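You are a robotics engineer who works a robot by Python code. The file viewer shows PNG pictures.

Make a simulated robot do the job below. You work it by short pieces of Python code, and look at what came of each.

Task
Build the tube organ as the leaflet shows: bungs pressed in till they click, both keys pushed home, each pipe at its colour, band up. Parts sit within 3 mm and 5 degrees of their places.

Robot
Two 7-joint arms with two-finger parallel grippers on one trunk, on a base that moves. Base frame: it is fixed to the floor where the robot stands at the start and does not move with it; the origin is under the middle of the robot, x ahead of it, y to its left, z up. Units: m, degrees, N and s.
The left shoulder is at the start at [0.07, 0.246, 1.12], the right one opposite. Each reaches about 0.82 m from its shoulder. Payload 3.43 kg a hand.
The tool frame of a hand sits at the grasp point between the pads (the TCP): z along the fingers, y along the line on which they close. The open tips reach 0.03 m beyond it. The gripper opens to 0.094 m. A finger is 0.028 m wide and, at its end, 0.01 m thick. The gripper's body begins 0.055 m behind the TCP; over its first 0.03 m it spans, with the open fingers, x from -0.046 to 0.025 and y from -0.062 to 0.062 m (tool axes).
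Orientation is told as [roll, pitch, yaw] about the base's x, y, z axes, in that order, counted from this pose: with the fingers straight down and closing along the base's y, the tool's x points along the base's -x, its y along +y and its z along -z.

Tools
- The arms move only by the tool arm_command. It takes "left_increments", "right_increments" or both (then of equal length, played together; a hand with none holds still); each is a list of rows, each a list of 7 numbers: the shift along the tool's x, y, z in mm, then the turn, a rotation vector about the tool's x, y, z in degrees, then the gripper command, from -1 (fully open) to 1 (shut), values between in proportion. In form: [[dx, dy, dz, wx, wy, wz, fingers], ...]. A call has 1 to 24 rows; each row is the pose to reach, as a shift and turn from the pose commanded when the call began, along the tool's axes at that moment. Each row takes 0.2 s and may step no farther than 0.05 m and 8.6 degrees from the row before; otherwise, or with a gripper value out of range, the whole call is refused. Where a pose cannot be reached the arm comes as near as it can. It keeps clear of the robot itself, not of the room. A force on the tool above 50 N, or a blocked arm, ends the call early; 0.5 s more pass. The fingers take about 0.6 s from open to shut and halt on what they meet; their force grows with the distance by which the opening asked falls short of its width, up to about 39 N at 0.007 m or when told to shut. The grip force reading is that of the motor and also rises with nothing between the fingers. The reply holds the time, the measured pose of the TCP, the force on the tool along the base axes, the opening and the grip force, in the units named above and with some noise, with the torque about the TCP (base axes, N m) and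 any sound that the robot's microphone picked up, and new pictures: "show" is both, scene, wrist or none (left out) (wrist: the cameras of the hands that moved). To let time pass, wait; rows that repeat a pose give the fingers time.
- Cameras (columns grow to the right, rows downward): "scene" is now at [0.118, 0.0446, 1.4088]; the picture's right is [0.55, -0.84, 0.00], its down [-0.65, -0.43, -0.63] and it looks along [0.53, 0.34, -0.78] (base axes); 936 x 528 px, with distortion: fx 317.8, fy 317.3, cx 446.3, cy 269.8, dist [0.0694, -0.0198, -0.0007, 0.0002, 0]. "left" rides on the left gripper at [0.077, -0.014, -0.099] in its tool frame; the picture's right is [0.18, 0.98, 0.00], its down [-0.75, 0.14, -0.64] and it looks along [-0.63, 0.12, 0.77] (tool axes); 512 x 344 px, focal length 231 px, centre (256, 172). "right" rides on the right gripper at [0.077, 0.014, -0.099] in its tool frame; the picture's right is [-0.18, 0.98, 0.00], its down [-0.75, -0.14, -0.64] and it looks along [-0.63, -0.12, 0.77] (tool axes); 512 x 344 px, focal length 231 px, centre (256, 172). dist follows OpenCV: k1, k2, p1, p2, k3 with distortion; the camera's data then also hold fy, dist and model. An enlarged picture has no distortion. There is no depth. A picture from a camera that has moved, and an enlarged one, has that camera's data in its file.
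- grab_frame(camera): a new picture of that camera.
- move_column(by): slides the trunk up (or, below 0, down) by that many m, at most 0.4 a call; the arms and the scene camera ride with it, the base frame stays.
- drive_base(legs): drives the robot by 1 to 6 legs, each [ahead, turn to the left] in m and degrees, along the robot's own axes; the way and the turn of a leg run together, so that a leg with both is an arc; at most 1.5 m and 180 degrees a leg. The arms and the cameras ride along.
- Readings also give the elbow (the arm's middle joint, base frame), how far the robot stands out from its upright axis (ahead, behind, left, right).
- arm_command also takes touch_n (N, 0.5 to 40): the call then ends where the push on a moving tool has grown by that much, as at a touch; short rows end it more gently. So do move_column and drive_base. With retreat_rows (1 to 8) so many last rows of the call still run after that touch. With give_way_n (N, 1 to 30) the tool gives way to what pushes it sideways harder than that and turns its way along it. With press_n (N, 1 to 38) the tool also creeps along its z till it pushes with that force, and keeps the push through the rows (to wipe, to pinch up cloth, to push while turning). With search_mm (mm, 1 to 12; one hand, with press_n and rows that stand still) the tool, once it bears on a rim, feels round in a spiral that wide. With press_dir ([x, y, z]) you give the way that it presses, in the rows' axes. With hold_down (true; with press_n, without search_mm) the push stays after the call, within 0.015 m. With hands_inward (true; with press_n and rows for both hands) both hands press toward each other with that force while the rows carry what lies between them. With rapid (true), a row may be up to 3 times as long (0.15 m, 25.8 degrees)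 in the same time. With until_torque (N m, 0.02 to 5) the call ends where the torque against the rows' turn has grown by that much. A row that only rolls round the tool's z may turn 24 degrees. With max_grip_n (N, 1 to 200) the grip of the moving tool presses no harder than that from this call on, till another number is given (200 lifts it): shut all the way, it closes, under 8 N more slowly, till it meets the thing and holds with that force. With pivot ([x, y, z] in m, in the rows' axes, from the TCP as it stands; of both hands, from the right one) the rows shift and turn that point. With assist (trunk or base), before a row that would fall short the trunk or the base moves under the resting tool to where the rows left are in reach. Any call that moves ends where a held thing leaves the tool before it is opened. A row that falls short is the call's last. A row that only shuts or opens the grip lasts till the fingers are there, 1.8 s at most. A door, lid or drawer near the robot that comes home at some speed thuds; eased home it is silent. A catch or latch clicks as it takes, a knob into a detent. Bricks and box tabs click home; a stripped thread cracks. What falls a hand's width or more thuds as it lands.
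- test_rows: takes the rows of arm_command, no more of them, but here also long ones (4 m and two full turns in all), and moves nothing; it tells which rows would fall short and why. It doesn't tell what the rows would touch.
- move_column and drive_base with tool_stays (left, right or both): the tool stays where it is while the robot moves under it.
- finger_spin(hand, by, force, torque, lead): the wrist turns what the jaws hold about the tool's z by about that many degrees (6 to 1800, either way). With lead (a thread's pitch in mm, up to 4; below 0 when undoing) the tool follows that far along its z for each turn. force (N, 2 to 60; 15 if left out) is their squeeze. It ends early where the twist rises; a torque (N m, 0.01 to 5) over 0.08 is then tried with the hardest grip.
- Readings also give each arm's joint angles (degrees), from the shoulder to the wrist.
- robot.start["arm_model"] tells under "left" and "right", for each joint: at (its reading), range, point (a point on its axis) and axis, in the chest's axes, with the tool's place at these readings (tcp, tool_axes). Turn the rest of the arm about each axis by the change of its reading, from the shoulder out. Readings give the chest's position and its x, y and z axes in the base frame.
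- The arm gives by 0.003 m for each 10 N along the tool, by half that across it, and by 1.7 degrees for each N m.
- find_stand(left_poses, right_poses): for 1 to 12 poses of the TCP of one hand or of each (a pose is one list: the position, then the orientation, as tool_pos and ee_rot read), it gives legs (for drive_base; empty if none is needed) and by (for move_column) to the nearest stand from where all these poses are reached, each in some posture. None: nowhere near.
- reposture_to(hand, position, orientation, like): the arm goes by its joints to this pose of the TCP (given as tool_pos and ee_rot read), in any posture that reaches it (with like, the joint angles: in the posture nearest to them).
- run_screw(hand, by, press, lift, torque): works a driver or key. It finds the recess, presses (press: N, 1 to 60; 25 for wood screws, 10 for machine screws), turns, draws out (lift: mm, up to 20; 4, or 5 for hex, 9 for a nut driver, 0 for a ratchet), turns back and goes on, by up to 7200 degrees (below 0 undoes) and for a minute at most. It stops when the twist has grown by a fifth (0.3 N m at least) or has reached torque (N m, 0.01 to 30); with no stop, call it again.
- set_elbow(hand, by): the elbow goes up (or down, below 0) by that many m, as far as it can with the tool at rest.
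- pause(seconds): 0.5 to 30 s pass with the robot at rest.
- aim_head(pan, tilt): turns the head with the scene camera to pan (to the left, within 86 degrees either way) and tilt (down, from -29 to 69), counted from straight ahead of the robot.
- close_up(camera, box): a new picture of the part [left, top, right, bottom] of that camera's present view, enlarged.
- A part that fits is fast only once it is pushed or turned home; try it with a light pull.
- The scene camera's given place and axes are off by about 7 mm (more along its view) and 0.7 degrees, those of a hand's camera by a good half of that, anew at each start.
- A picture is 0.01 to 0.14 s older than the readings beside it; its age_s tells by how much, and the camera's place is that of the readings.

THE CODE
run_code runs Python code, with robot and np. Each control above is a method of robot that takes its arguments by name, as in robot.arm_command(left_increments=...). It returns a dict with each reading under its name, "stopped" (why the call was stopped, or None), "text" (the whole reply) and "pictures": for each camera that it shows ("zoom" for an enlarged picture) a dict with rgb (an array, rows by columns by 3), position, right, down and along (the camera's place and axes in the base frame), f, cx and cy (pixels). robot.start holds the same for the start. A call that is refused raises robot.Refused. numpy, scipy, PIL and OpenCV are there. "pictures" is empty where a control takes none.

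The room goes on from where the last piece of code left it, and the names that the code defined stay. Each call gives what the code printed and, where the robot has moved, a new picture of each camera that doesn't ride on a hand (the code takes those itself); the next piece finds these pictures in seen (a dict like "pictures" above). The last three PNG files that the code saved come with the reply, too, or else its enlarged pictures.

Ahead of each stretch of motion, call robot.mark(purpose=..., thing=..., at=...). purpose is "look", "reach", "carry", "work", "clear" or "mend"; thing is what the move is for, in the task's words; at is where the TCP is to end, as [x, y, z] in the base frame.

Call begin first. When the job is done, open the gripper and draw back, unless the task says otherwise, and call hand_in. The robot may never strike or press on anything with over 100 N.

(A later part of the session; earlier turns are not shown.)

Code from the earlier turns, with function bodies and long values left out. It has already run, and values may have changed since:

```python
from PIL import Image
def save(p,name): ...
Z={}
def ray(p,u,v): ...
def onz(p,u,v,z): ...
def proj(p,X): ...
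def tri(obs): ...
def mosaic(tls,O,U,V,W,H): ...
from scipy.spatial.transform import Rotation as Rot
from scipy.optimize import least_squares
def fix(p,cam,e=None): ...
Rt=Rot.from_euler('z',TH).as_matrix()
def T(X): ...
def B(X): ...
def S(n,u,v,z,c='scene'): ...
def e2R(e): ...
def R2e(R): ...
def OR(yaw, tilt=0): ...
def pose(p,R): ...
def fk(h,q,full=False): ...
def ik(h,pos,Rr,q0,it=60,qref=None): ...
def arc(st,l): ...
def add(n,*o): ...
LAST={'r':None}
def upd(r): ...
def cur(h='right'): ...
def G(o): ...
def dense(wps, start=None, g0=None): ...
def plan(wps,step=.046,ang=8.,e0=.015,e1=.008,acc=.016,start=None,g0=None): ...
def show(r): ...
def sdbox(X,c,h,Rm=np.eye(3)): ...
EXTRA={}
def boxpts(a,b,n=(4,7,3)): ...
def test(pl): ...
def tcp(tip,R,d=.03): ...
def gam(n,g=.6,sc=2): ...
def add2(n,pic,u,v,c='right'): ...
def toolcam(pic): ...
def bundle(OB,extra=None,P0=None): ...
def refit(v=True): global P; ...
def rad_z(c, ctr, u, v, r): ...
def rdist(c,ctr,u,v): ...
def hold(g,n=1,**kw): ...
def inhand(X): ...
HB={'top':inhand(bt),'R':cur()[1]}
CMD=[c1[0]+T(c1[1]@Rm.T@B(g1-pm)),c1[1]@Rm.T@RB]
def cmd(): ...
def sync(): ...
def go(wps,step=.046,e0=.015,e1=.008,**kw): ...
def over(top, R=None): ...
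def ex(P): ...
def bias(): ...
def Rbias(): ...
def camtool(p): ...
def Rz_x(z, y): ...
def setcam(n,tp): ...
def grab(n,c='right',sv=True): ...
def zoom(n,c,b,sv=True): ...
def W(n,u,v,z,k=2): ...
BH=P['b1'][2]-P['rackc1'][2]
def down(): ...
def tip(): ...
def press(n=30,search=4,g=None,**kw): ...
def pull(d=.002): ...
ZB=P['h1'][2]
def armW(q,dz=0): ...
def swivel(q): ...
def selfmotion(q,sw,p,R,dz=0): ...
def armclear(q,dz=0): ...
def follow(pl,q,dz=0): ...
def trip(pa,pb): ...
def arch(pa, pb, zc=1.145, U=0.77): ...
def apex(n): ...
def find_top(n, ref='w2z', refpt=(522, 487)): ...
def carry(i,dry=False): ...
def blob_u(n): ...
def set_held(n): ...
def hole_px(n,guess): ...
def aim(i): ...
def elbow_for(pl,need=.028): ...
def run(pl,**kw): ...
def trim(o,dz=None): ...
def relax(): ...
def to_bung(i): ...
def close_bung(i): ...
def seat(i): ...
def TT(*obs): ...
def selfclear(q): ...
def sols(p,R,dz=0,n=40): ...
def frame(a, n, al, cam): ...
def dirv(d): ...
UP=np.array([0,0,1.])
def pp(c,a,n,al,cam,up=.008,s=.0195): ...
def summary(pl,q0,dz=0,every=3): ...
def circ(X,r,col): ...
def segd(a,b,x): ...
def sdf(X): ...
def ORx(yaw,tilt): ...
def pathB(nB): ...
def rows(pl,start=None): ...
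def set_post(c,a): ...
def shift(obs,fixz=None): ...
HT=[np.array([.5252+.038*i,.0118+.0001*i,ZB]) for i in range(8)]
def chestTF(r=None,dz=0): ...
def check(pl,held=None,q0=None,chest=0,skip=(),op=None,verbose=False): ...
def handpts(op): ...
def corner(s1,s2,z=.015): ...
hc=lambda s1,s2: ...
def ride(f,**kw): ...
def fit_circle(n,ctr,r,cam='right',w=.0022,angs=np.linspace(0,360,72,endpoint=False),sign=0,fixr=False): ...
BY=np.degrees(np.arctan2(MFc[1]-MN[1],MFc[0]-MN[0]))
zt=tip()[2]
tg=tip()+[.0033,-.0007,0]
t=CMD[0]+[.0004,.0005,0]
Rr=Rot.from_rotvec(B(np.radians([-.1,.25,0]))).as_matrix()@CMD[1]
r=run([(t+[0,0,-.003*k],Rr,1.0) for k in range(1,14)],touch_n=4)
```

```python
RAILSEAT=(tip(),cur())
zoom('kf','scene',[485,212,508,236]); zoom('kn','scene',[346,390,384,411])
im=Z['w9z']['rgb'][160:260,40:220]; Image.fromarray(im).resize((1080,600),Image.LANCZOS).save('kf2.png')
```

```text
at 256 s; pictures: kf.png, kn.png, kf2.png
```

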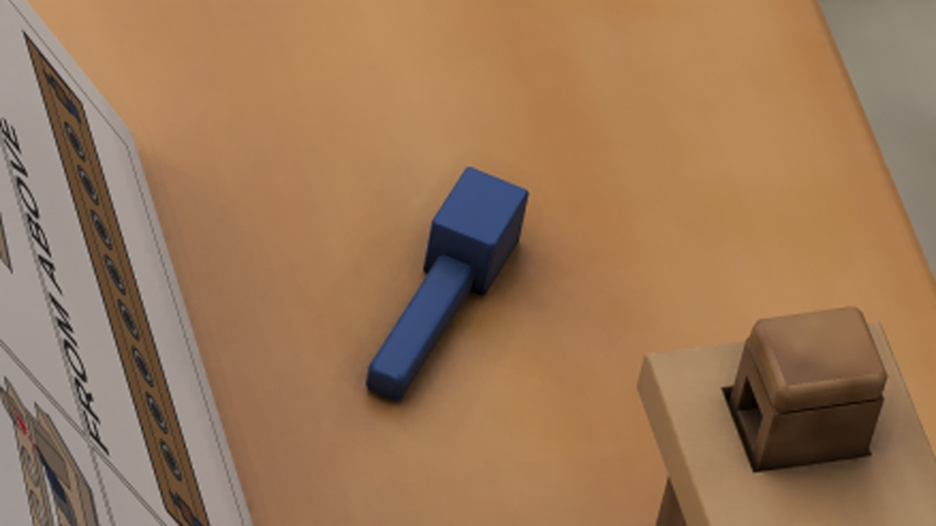

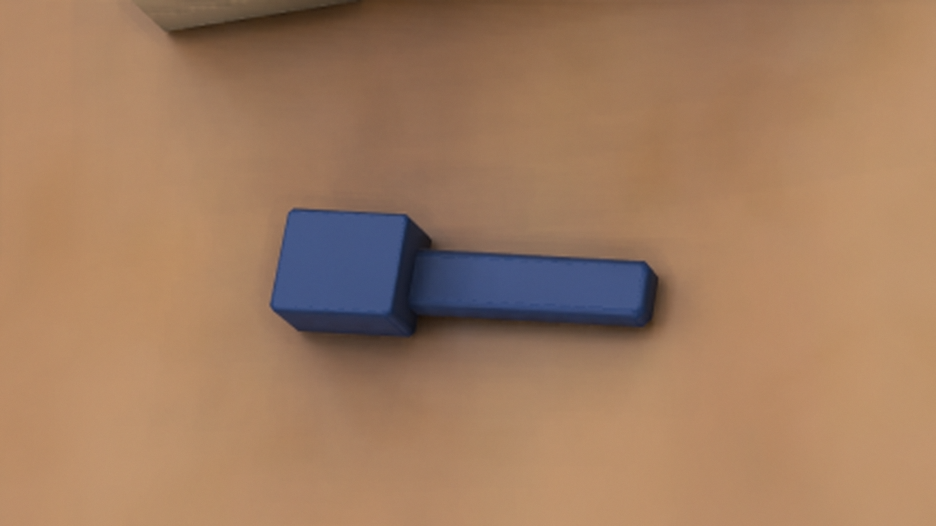

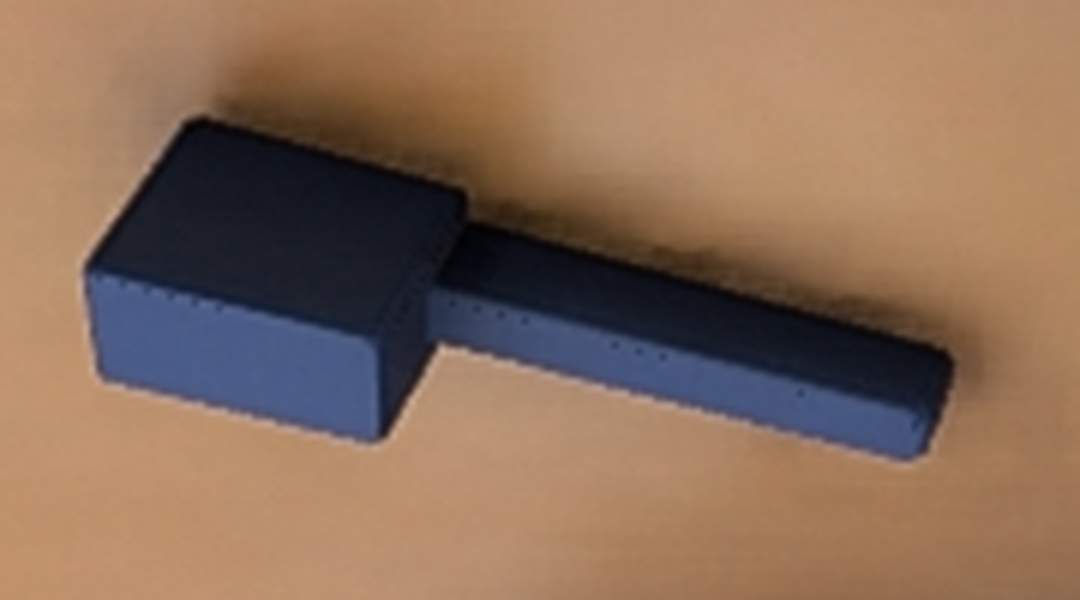

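```python
def keypt(x,dim,code):
    HL,HW,HH,SL,SW,SH=dim; part,s,t,h=code   # s: 0 back/1 front ; t:+1 left/-1 right ; h:0/1
    l=(-HL*(1-s) if part=='h' else SL*s); w=(HW if part=='h' else SW)/2*t; z=(HH if part=='h' else SH)*h
    k=dirv(x[3]); return np.array(x[:3])+k*l+np.cross(UP,k)*w+[0,0,z]
cr=lambda u,v:(40+u/6,160+v/6)
KO={'F':[('kf','scene',('h',0,-1,1),469,166),('kf','scene',('h',0,1,1),529,190),('kf','scene',('h',1,1,1),492,245),('kf','scene',('h',1,-1,1),432,223),('kf','scene',('h',1,1,0),484,294),('kf','scene',('h',1,-1,0),424,272),
 ('kf','scene',('s',1,-1,1),369,368),('kf','scene',('s',1,1,1),405,380),('kf','scene',('s',1,1,0),400,404),('kf','scene',('s',1,-1,0),365,390)]+
 [('w9z','right',c_,*cr(*uv)) for c_,uv in[(('h',0,1,1),(85,270)),(('h',1,1,1),(380,338)),(('h',1,-1,1),(380,443)),(('h',0,-1,1),(98,378)),(('h',0,1,0),(197,115)),(('h',1,1,0),(468,192)),(('s',1,1,1),(932,412)),(('s',1,-1,1),(920,465)),(('s',1,1,0),(956,355))]],
 'N':[('kn','scene',c_,*uv) for c_,uv in[(('h',0,1,1),(291,208)),(('h',1,1,1),(408,214)),(('h',1,-1,1),(392,311)),(('h',0,-1,1),(270,306)),(('h',0,-1,0),(297,331)),(('h',1,-1,0),(415,336)),(('s',1,1,1),(647,260)),(('s',1,-1,1),(639,313)),(('s',1,-1,0),(651,326)),(('s',1,1,0),(660,276))]]+
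 [('w1k','right',c_,u/2,v/2) for c_,(u,v) in[(('h',1,1,1),(525,542)),(('h',1,-1,1),(615,544)),(('h',0,-1,1),(584,627)),(('h',0,1,1),(502,626)),(('h',1,1,0),(511,481)),(('s',1,1,0),(592,280)),(('s',1,-1,0),(640,280)),(('s',1,-1,1),(656,308))]]}
def res(x):
    r=[]
    for j,k in enumerate('FN'):
        off=x[14+3*j:17+3*j]
        for n,cam,code,u,v in KO[k]: r+=list((proj(fix(Z[n],cam),B(keypt(x[4*j:4*j+4],x[8:14],code)+(off if cam=='right' else 0)))-[u,v])/(3 if cam=='scene' else 1))
        r+=list(off/.0015)+[(x[4*j+2]-.761)/.001]
    return np.array(r)
s=least_squares(res,[.945,.035,.761,145,.49,.468,.761,-101,.0175,.014,.015,.034,.008,.008,0,0,0,0,0,0],x_scale=[.001,.001,.001,1]*2+[.001]*12); print(s.x,np.abs(s.fun).max())
KF,KN,KD=s.x[:4],s.x[4:8],s.x[8:14]
```

```text
[   0.9466    0.0332    0.7611  140.3345    0.4894    0.4689    0.761
 -102.9052    0.0171    0.0134    0.0152    0.0342    0.0072    0.0071
   -0.0003    0.0007   -0.0002    0.0001   -0.0001   -0.0001] 1.806832590620786
at 256 s; pictures: none, as the robot has not moved
```

```python
EXTRA['rail']=(np.array([.658,.0115,.842]),np.array([.196,.022,.005]))
def keygrip(x,beta=0,back=.0145,zt=.0045):
    R=OR(x[3],beta); tipc=np.array(x[:3])-dirv(x[3])*back+[0,0,zt]; return tcp(tipc,R),R
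gK,RK=keygrip(KF); DZ=.17; print(gK)
sync(); p0,Rc=cmd()
top=gK+[0,0,.05+DZ]
plK=[(p0,Rc,G(.06))]*2+plan([(p0+[0,0,.06],Rc,None,.04),([.80,.0,.985],OR(60,0),G(.036),.08),(top,RK,None)],start=(p0,Rc),g0=G(.06),e0=.01,e1=.015,ang=8.4)
check(plK); q=summary(plK,LAST['r']['right_joint angles'],every=4); print(test(plK))
pl2=plan([(gK,RK,None)],start=(gK+[0,0,.05],RK),g0=G(.036)); check(pl2,q0=q,chest=-DZ); summary(pl2,q,dz=-DZ)
```

```text
[0.9578 0.0239 0.7956]
22 rows; close: {'bungs': (0.033, 1), 'rail': (0.007, 0)} d 0.344 0.592 ikerr 0.0 qend [ 117.   53.   17.   49.  -19.  -80. -112.] maxdq 9.0
0 [0.6581 0.012  0.8649] [136.  42. -35. 120.  -6.  -3. -15.] sw 1 leaf 0.153 self 0.166 e 0.0
4 [0.6766 0.0104 0.9302] [150.  35. -41. 124.  -6. -14. -16.] sw 2 leaf 0.187 self 0.156 e 0.0
8 [0.751  0.0046 0.9638] [154.  39. -37. 110. -15. -31. -31.] sw 11 leaf 0.208 self 0.164 e 0.0
12 [0.8244 0.0057 0.9878] [153.  48. -26.  94. -22. -49. -50.] sw 23 leaf 0.219 self 0.177 e 0.0
16 [0.888  0.0134 1.0021] [142.  56.  -7.  76. -26. -65. -76.] sw 35 leaf 0.22 self 0.186 e 0.0
20 [0.9498 0.0227 1.0141] [ 120.   54.   15.   53.  -21.  -78. -108.] sw 38 leaf 0.22 self 0.18 e 0.0
21 [0.9578 0.0239 1.0156] [ 117.   53.   17.   49.  -19.  -80. -112.] sw 38 leaf 0.22 self 0.178 e 0.0
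every row is in reach
3 rows; close: {'table': (0.005, 2)} d 0.594 0.599 ikerr 0.0 qend [ 107.   52.   20.   45.  -17.  -74. -116.] maxdq 4.0
0 [0.9578 0.0239 0.8285] [ 114.   53.   18.   48.  -19.  -78. -114.] sw 37 leaf 0.124 self 0.178 e 0.0
2 [0.9578 0.0239 0.7956] [ 107.   52.   20.   45.  -17.  -74. -116.] sw 34 leaf 0.108 self 0.176 e 0.0
at 256 s; pictures: scene
```

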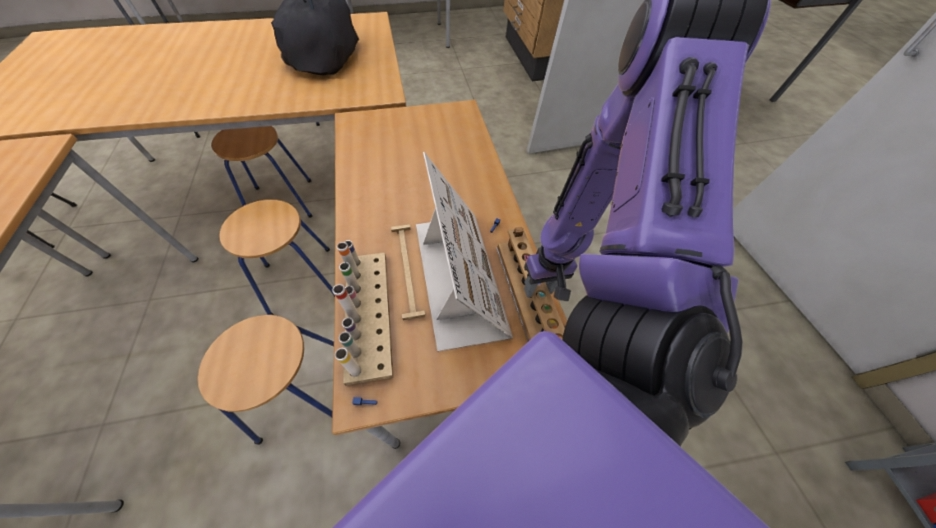

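```python
robot.mark(purpose='reach',thing='far key',at=list(B(gK)))
r=run(plK); assert not r['stopped']
r=ride(robot.move_column,by=-DZ)
grab('k1'); zoom('k1z','right',[190,50,310,150],False); gam('k1z'); zoom('k1s','scene',[490,170,640,345])
c=fix(Z['k1z'],'right'); print([(cd,(proj(c,B(keypt(KF,KD,cd)))*2).round()) for cd in[('h',0,1,1),('h',0,-1,1),('h',1,1,1),('h',1,-1,1),('s',1,1,1),('s',1,-1,1)]])
```

```text
t 261.0 T [0.958  0.0256 1.0141] z [-0.0013  0.0011 -1.    ] F [ 0.5  0.  -0.3] op 0.0355 gf 0.1 q [116.9, 52.5, 15.5, 48.8, -17.0, -79.1, -113.5] cz 1.2579 ["right joints allow a turn about the tool's z of: [310.0, -60.0]"]
   err mm [ 0.2  1.6 -1.5] deg [0.1 0.1 0. ]
t 263.8 T [0.957  0.0246 0.845 ] z [-0.0013  0.0011 -1.    ] F [-0.2 -0.4  0.2] op 0.0355 gf 0.1 q [116.7, 52.9, 16.5, 48.7, -17.8, -79.5, -113.1] cz 1.0883 
  stopped None [0.1343, 0.3279, 40.3]
[(('h', 0, 1, 1), array([579., 380.])), (('h', 0, -1, 1), array([458., 400.])), (('h', 1, 1, 1), array([603., 518.])), (('h', 1, -1, 1), array([489., 536.])), (('s', 1, 1, 1), array([618., 716.])), (('s', 1, -1, 1), array([565., 724.]))]
at 264 s; pictures: scene, k1.png, k1z.png, k1s.png
```

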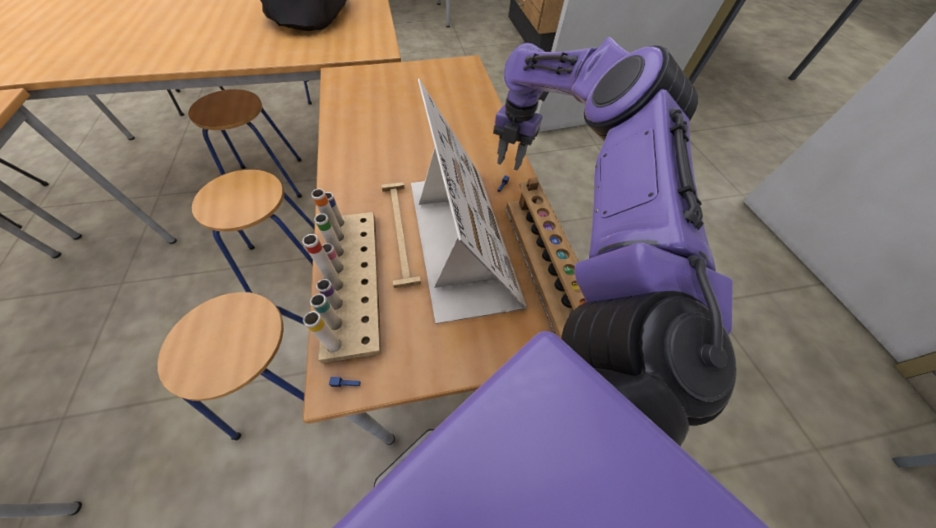

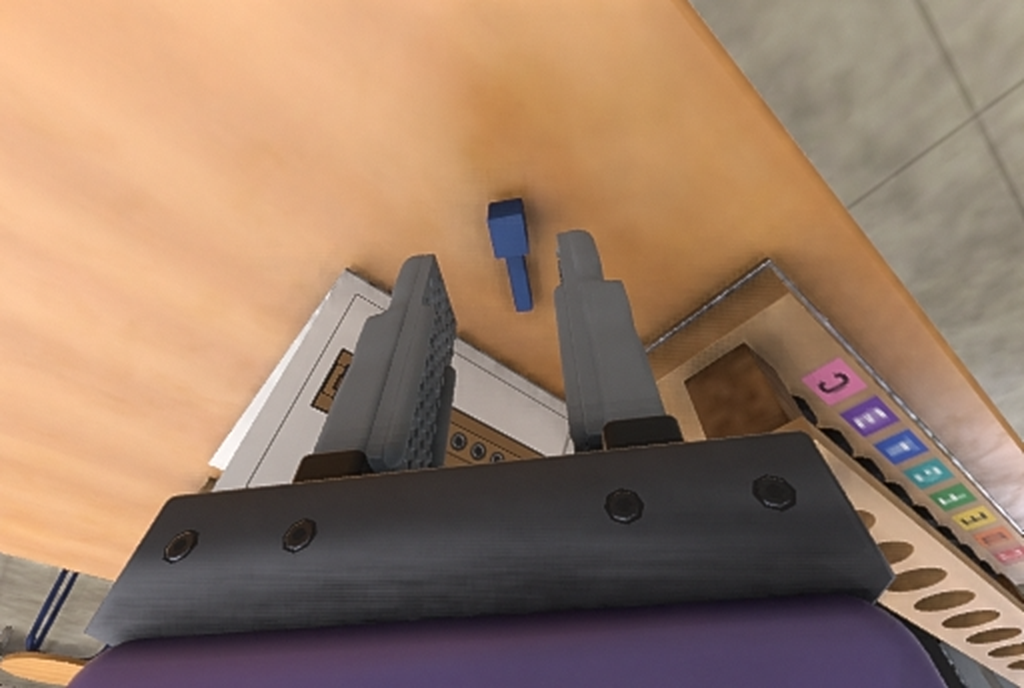

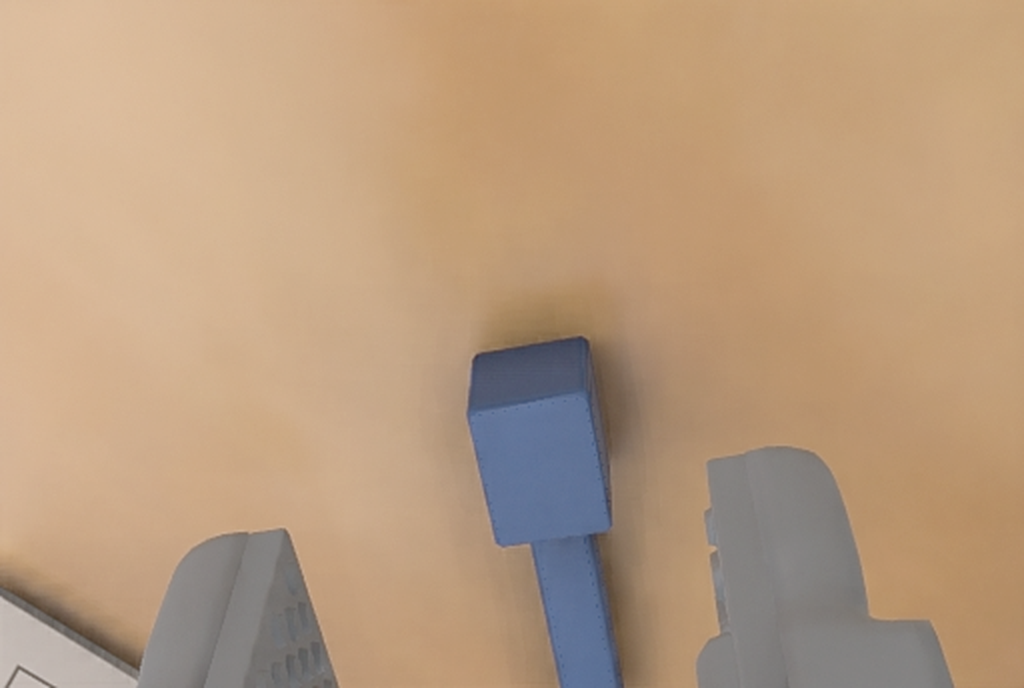

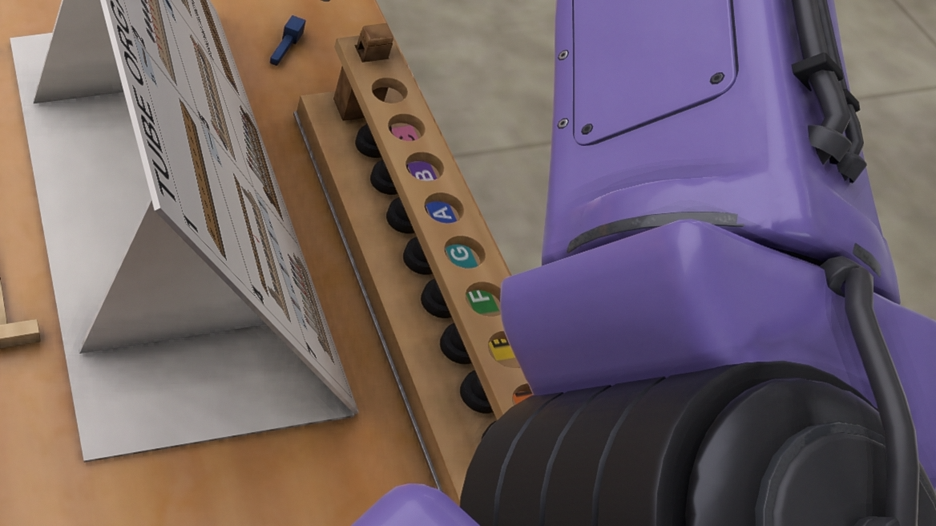

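```python
d=shift([('k1z',keypt(KF,KD,cd),*uv) for cd,uv in[(('h',0,1,1),(588,390)),(('h',0,-1,1),(467,411)),(('h',1,1,1),(612,529)),(('h',1,-1,1),(498,548)),(('h',0,1,0),(587,336)),(('h',0,-1,0),(473,355))]],fixz=.001)
g2=gK+d; CMD[0]=CMD[0]+bias()*.7
r=go([(g2,RK,None)],e1=.004); print(cur()[0]-g2)
zoom('k2z','right',[190,90,310,190],False); gam('k2z')
```

```text
shift [-0.0015  0.0002  0.0005] res 0.9
t 264.8 T [0.9562 0.0256 0.7961] z [-0.0025 -0.0002 -1.    ] F [-0.1  0.2  0.2] op 0.0355 gf 0.1 q [107.9, 51.8, 18.8, 46.0, -16.4, -73.9, -116.6] cz 1.0882 ["right joints allow a turn about the tool's z of: [310.0, -60.0]"]
   err mm [ 0.   1.4 -0. ] deg [-0.   0.1  0. ]
[ 0.      0.0014 -0.    ]
at 265 s; pictures: scene, k2z.png
```

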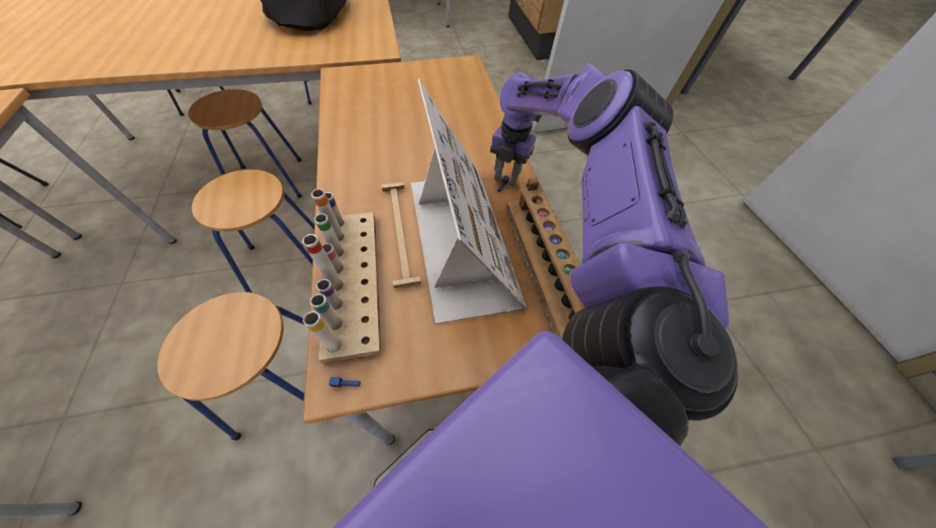

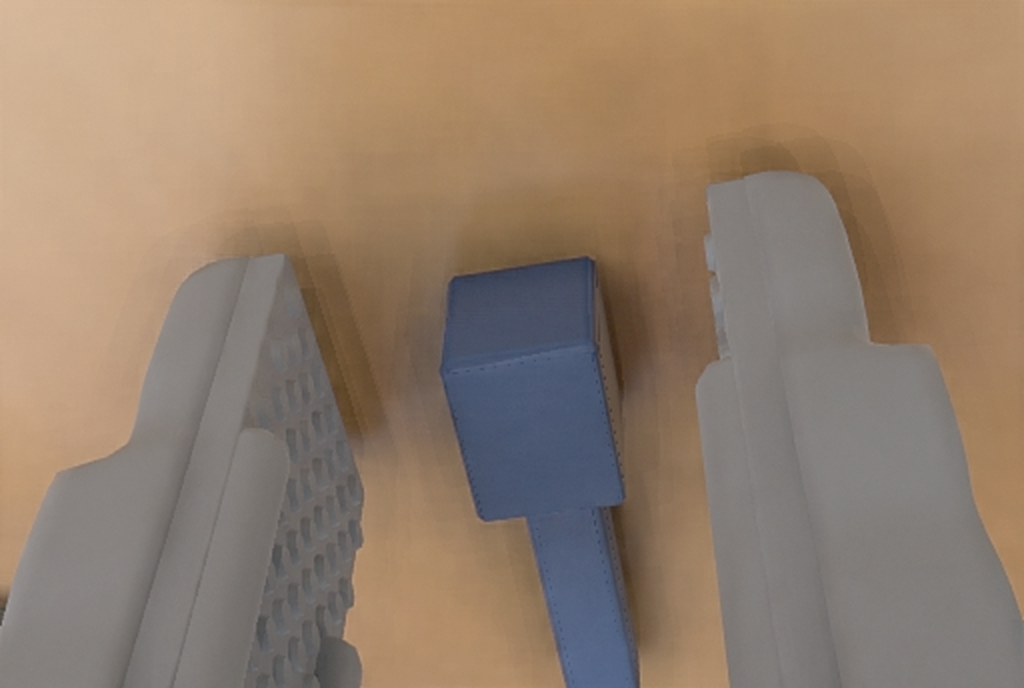

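```python
d=shift([('k2z',keypt(KF,KD,cd),*uv) for cd,uv in[(('h',0,1,1),(596,345)),(('h',0,-1,1),(442,372)),(('h',1,1,1),(625,503)),(('h',1,-1,1),(481,522)),(('h',0,1,0),(595,256)),(('h',0,-1,0),(451,277))]],fixz=.001)
print('front face in hand',inhand(np.array(KF[:3])+d))
r=hold(1.0,3)
zoom('k3z','right',[190,110,325,200],False); gam('k3z'); zoom('k3s','scene',[485,150,550,205])
```

```text
shift [-0.001  -0.0003  0.0008] res 1.3
front face in hand [-0.0128  0.0011  0.0342]
t 265.8 T [0.9564 0.0254 0.7961] z [-0.0025 -0.0002 -1.    ] F [ 0.3  0.7 -0.1] op 0.0129 gf 38.7 q [107.8, 51.8, 18.8, 45.9, -16.3, -73.9, -116.6] cz 1.0882 ["right joints allow a turn about the tool's z of: [310.0, -60.0]"]
at 266 s; pictures: scene, k3z.png, k3s.png
```

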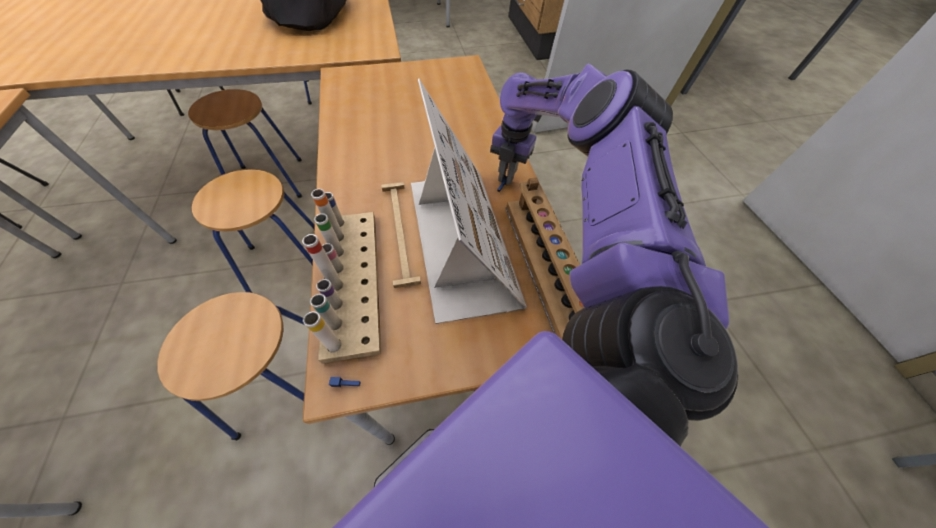

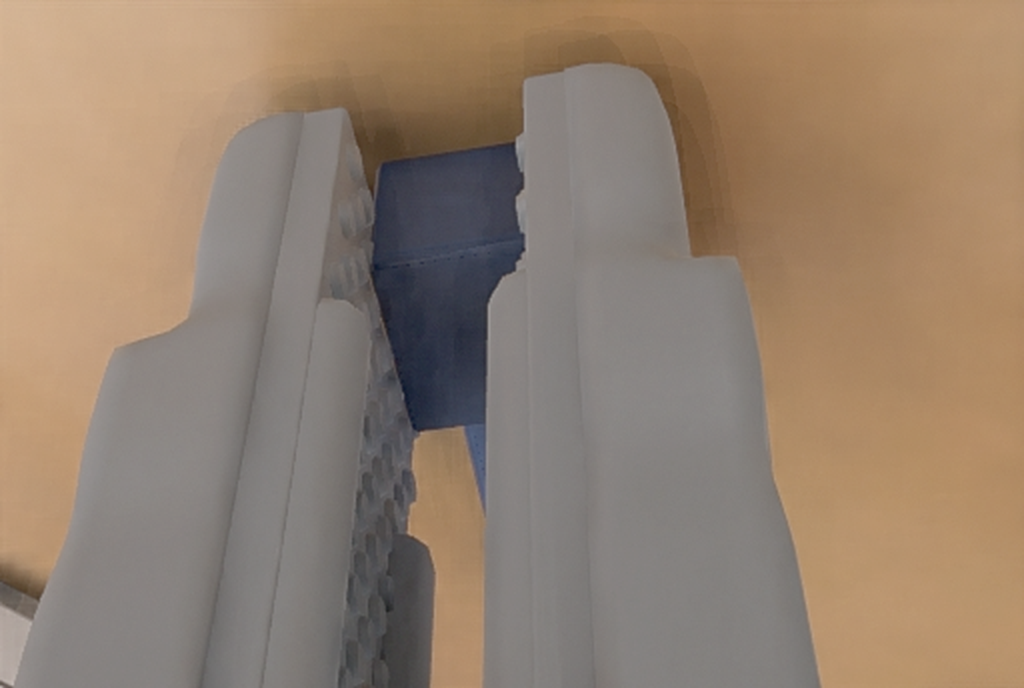

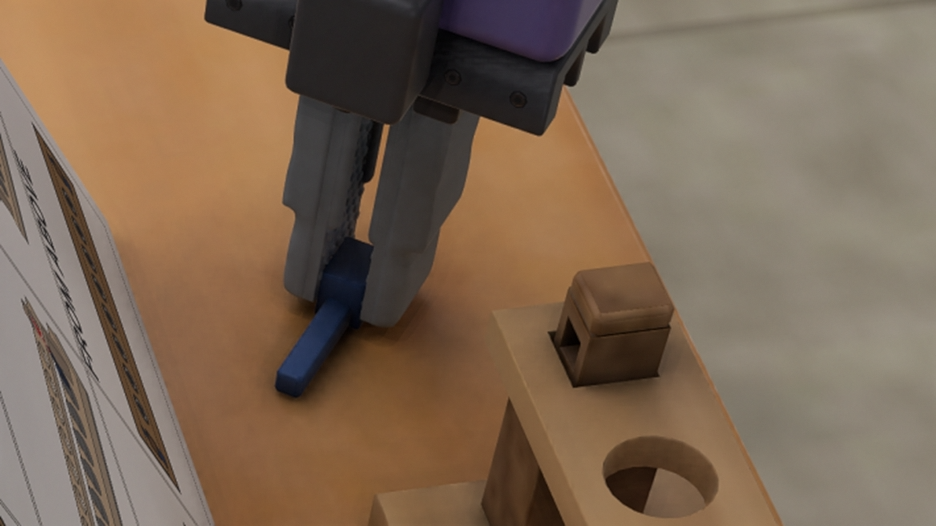

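```python
def set_key(origin):
    p,R=cur(); o=inhand(origin); o[1]=0.0003
    k=-T(R[:,0]); k[2]=0; k/=np.linalg.norm(k); HB['A']=R.T@Rt@np.stack([np.cross(k,UP),k,UP],1)
    HB['face']=o; HB['top']=o+HB['A']@[0,.0345,.0039]; print(o,HB['top'])
set_key(np.array(KF[:3])+d)
RkI=Rt@Rot.from_euler('z',BY,degrees=True).as_matrix()@HB['A'].T
HF=np.array([.8335,.0007,.8526]); HN=np.array([.4835,.0003,.8526])
pre=over(HF+[0,-.015,.002],RkI); p0=cmd()[0]; print(pre)
held=np.array([HB['face']+HB['A']@x for x in boxpts([-.004,-.017,0],[.004,.0345,.008],(2,6,2))])
pl=plan([(p0+[0,0,.045],cmd()[1],None,.025),([.90,-.06,.885],OR(110,0),None,.04),(pre+[0,-.012,0.002],RkI,None,.01),(pre,RkI,None)],start=cmd(),e0=.008,e1=.005)
check(pl,op=.013,held=held); print(test(pl))
robot.mark(purpose='carry',thing='far key to its post',at=list(B(pre)))
r=run(pl); print(tip()-HF)
grab('k4'); zoom('k4z','right',[200,130,350,230],False); gam('k4z'); zoom('k4s','scene',[510,160,575,205])
```

```text
[-0.013   0.0003  0.0342] [-0.0475  0.0003  0.0303]
[ 0.8339 -0.0619  0.8848]
10 rows; close: {'table': (0.016, 0), 'postF': (0.01, 9), 'rail': (0.005, 9)} d 0.495 0.596 ikerr 0.0002 qend [170.  53. -34.  87. -24. -66. -69.] maxdq 11.0
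every row is in reach
t 268.3 T [ 0.8327 -0.0603  0.883 ] z [-0.0018  0.0017 -1.    ] F [-0.1 -0.1  0.3] op 0.0129 gf 39.2 q [165.2, 48.7, -35.3, 87.3, -16.7, -62.5, -74.6] cz 1.0872 ["right joints allow a turn about the tool's z of: [290.0, -100.0]"]
   err mm [-1.2  1.5 -1.8] deg [0.  0.  0.2]
[-0.0014 -0.0135  0.0002]
at 268 s; pictures: scene, k4.png, k4z.png, k4s.png
```

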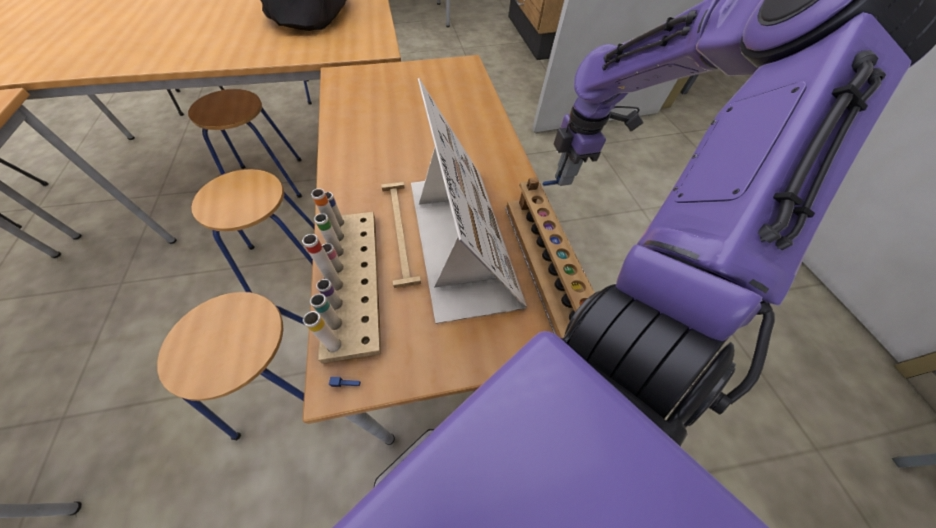

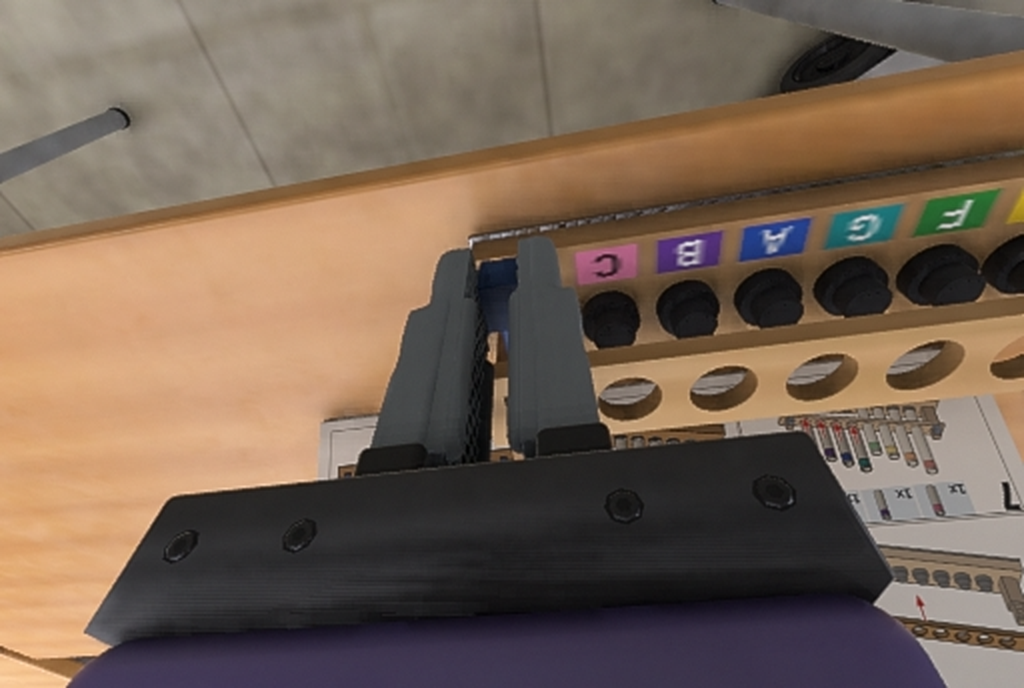

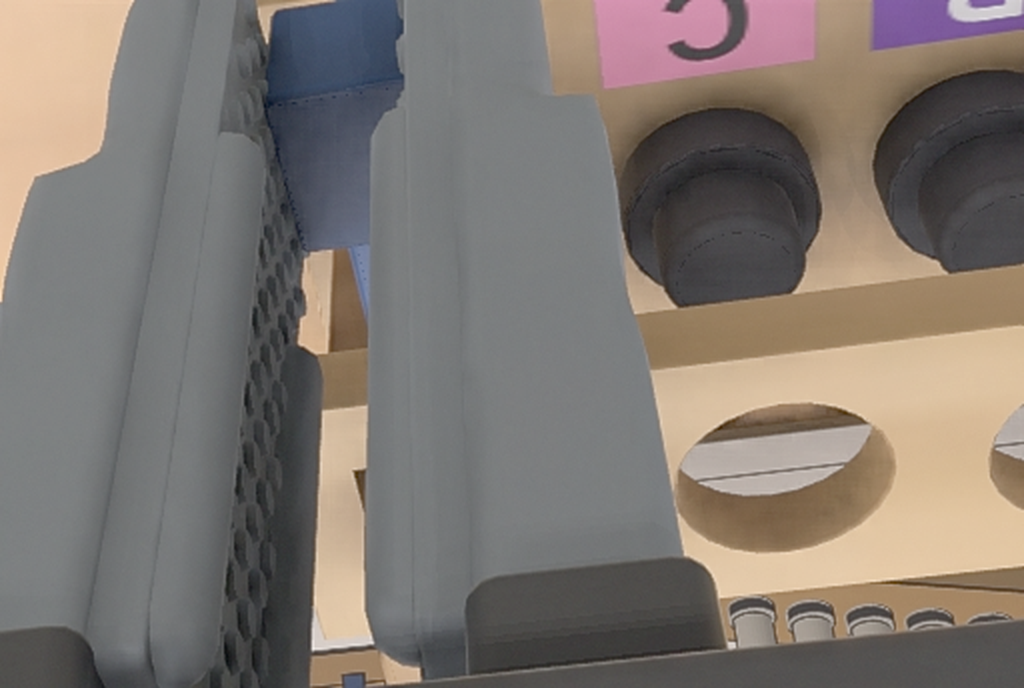

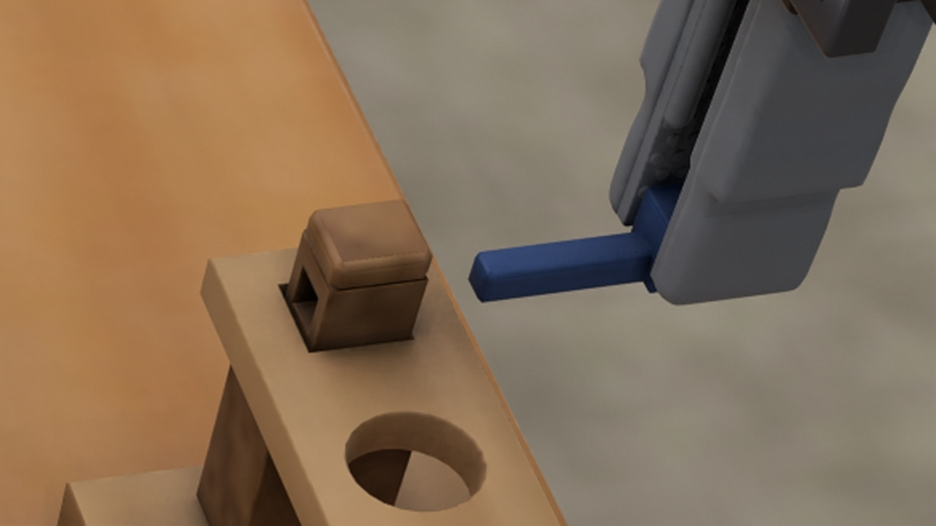

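```python
zoom('k4y','right',[295,160,490,235],False)
ZT=ZB+.060
for z in(ZT-.002,ZT,ZT+.002):
    hs=[fit_circle('k4y',np.array([HT[i][0]+.0005,.0115,z]),.0134,w=.003,sign=1) for i in(7,6,5,4)]; X=np.array([h[0] for h in hs]); print(z,X[:,:2].round(4).tolist(),np.diff(X[:,0]).mean(),np.mean([h[1] for h in hs]),'sq',W('k4z',352,472,z))
print('tip',tip())
c=fix(Z['k4s'],'scene')
def onv(c,u,v,vv): o=T(c['position']); d=T(ray(c,u,v)); return o+d*(vv-o[1])/d[1]
print('hole back',onv(c,306,297,.0217),'tip',onv(c,481,277,tip()[1]),'ray',T(ray(c,400,285)))
print('sq',[S('k4s',u,v,ZT) for u,v in[(278,284),(310,352),(414,339)]],fit_circle('k4s',S('k4s',416,462,ZT),.0134,cam='scene',w=.001)[0])
```

```text
0.8448219120603762 [[0.7915, 0.0144], [0.7531, 0.0145], [0.7145, 0.0146], [0.6758, 0.0148]] -0.038576815596584435 0.013606296439391975 sq [0.8442 0.0034 0.8448]
0.8468219120603762 [[0.7919, 0.0121], [0.754, 0.0122], [0.716, 0.0123], [0.6779, 0.0125]] -0.03800774321691439 0.013405606412329758 sq [0.8438 0.0013 0.8468]
0.8488219120603762 [[0.7923, 0.0098], [0.7549, 0.01], [0.7175, 0.0101], [0.68, 0.0102]] -0.037431265702773185 0.013201828954926501 sq [ 0.8434 -0.0008  0.8488]
tip [ 0.8321 -0.0128  0.8528]
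hole back [0.834  0.0217 0.8538] tip [ 0.8311 -0.0128  0.8561] ray [ 0.658  -0.3844 -0.6475]
sq [array([0.8457, 0.0222, 0.8468]), array([0.8259, 0.022 , 0.8468]), array([0.8258, 0.0005, 0.8468])] [0.7936 0.0113 0.8468]
at 268 s; pictures: 341_zoom.png
```

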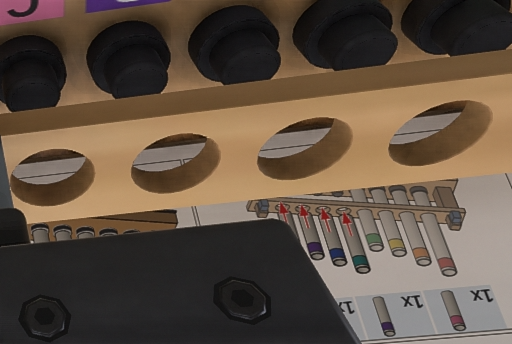

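```python
HF=np.array([.8337,.0016,.8523]); dd=HF+[0,-.003,0]-tip()
r=go([(CMD[0]+dd,None,None)],e0=.005,e1=.004); print(tip()-HF)
zoom('k5s','scene',[510,160,575,205])
```

```text
t 269.1 T [ 0.8363 -0.0503  0.885 ] z [-0.      0.0017 -1.    ] F [-0.7 -0.9 -0.3] op 0.0129 gf 38.9 q [161.8, 45.9, -34.6, 87.6, -12.7, -60.9, -76.5] cz 1.0873 ["right joints allow a turn about the tool's z of: [290.0, -100.0]"]
   err mm [0.8 0.1 0.6] deg [ 0.  -0.1  0.4]
[ 0.0019 -0.0044  0.0025]
at 269 s; pictures: scene, k5s.png
```

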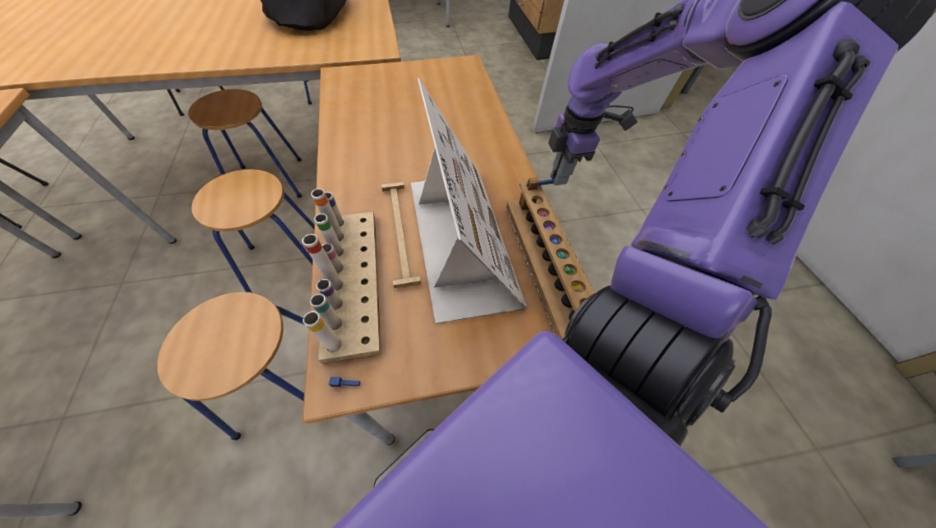

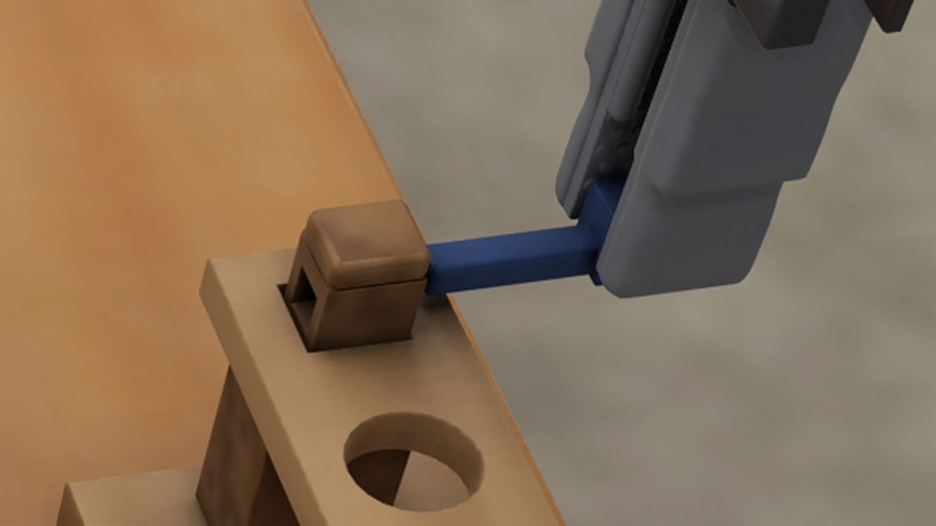

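```python
dd=HF+[0,-.002,0]-tip(); dd[[0,2]]*=.9
r=run([(CMD[0]+dd,CMD[1],1.0)]*2); print(tip()-HF)
zoom('k6s','scene',[510,160,575,205]); zoom('k6y','right',[295,140,490,225],False)
hs=[fit_circle('k6y',np.array([HT[i][0]+.0005,.012,ZT]),.0134,w=.003,sign=1) for i in(7,6,5,4)]; print(np.array([h[0] for h in hs]))
```

```text
t 269.7 T [ 0.8353 -0.0474  0.882 ] z [-0.      0.0017 -1.    ] F [-0.   0.9  0. ] op 0.0129 gf 38.8 q [160.6, 44.7, -34.9, 87.9, -10.8, -59.8, -77.9] cz 1.0858 ["right joints allow a turn about the tool's z of: [290.0, -100.0]"]
   err mm [ 1.5  0.7 -0.2] deg [ 0.  -0.1  0.4]
[ 0.0009 -0.0014 -0.0005]
[[0.7918 0.013  0.8468]
 [0.7537 0.013  0.8468]
 [0.7156 0.0129 0.8468]
 [0.6774 0.0129 0.8468]]
at 270 s; pictures: scene, k6s.png
```

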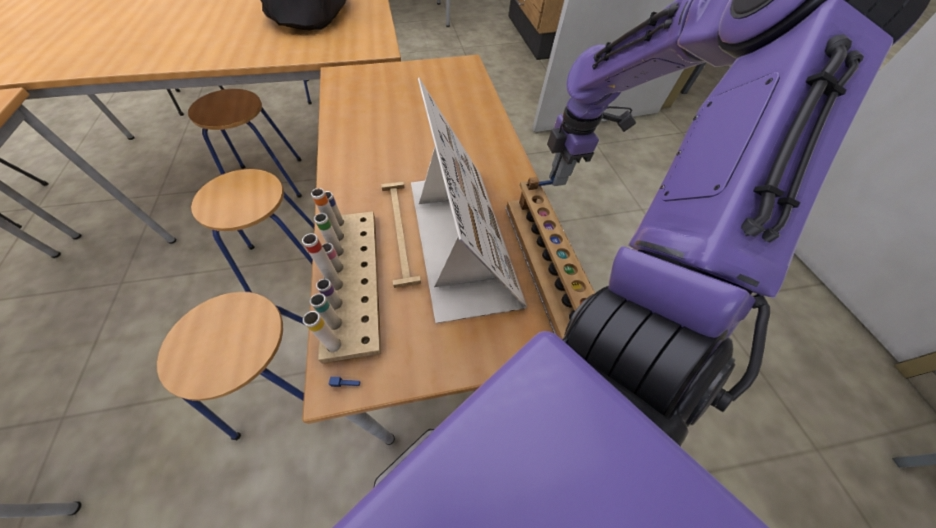

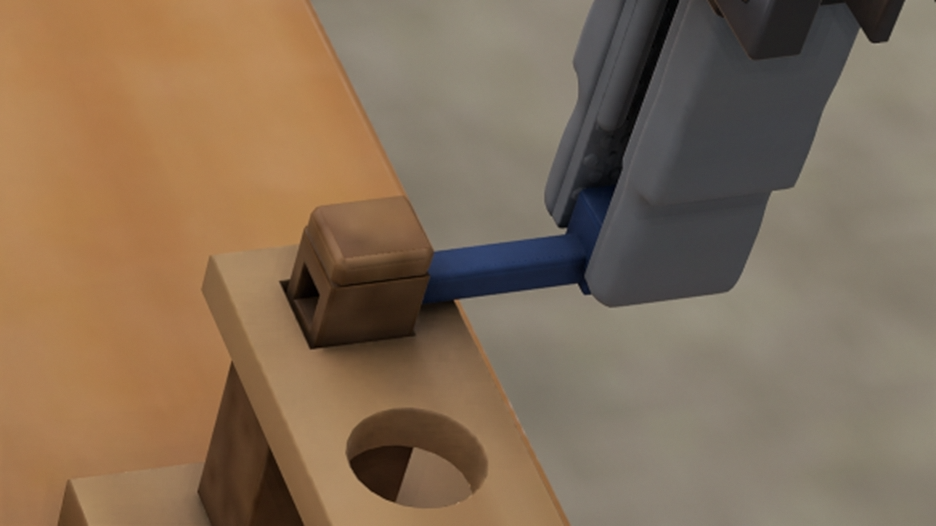

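```python
robot.mark(purpose='work',thing='push far key home',at=list(B(over(HF+[0,.0345,0],RkI))))
t=CMD[0]+[-.0008,0,.0002]; vd=dirv(90+BY)
r=run([(t+vd*.003*k,CMD[1],1.0) for k in range(1,14)],touch_n=5); print(tip()-HF)
zoom('k7s','scene',[510,160,575,205])
```

```text
t 272.7 T [ 0.8331 -0.0095  0.8822] z [ 0.0017  0.     -1.    ] F [ 0.8 -2.1  2.7] op 0.0129 gf 39.2 q [156.8, 38.8, -32.7, 92.1, -6.6, -56.0, -77.5] cz 1.0862 ["right joints allow a turn about the tool's z of: [290.0, -110.0]"]
   err mm [ 0.2 -0.4 -0.2] deg [-0.1 -0.2  0.4]
[-0.0012  0.0364 -0.0004]
at 273 s; pictures: scene, k7s.png
```

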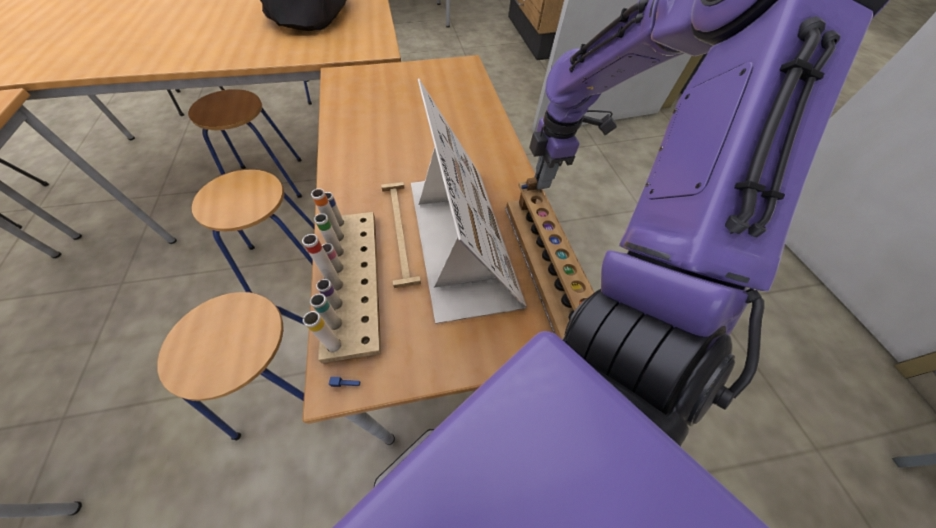

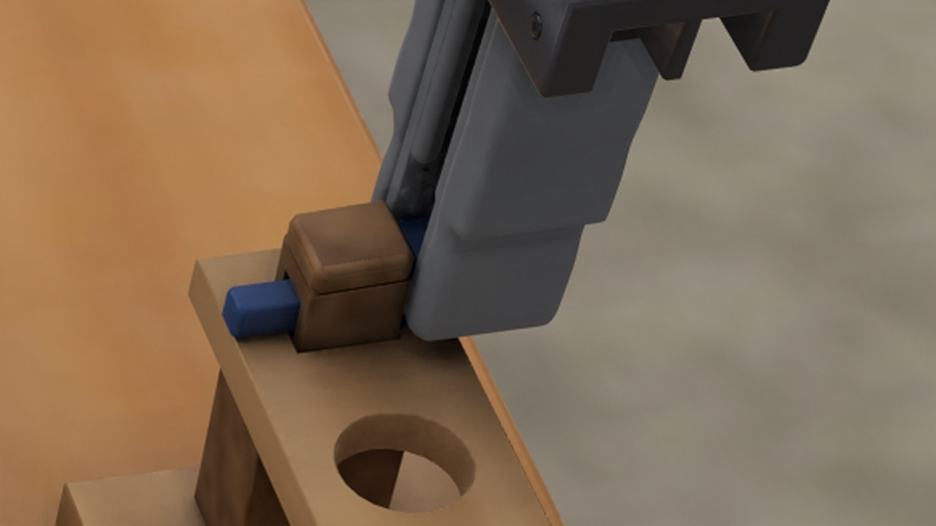

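```python
zoom('k8s','scene',[515,174,545,196]); zoom('k8z','right',[200,110,320,200],False); gam('k8z')
c=fix(Z['k7s'],'scene'); 
def onu(c,u,v,uu): o=T(c['position']); d=T(ray(c,u,v)); return o+d*(uu-o[0])/d[0]
print(onu(c,236,337,.8295),onu(c,296,330,.8295),onu(c,298,351,.8245),onu(c,399,339,.8245))
```

```text
[0.8295 0.0362 0.85  ] [0.8295 0.0238 0.8498] [0.8245 0.0248 0.8491] [0.8245 0.004  0.8488]
at 273 s; pictures: k8s.png, k8z.png
```

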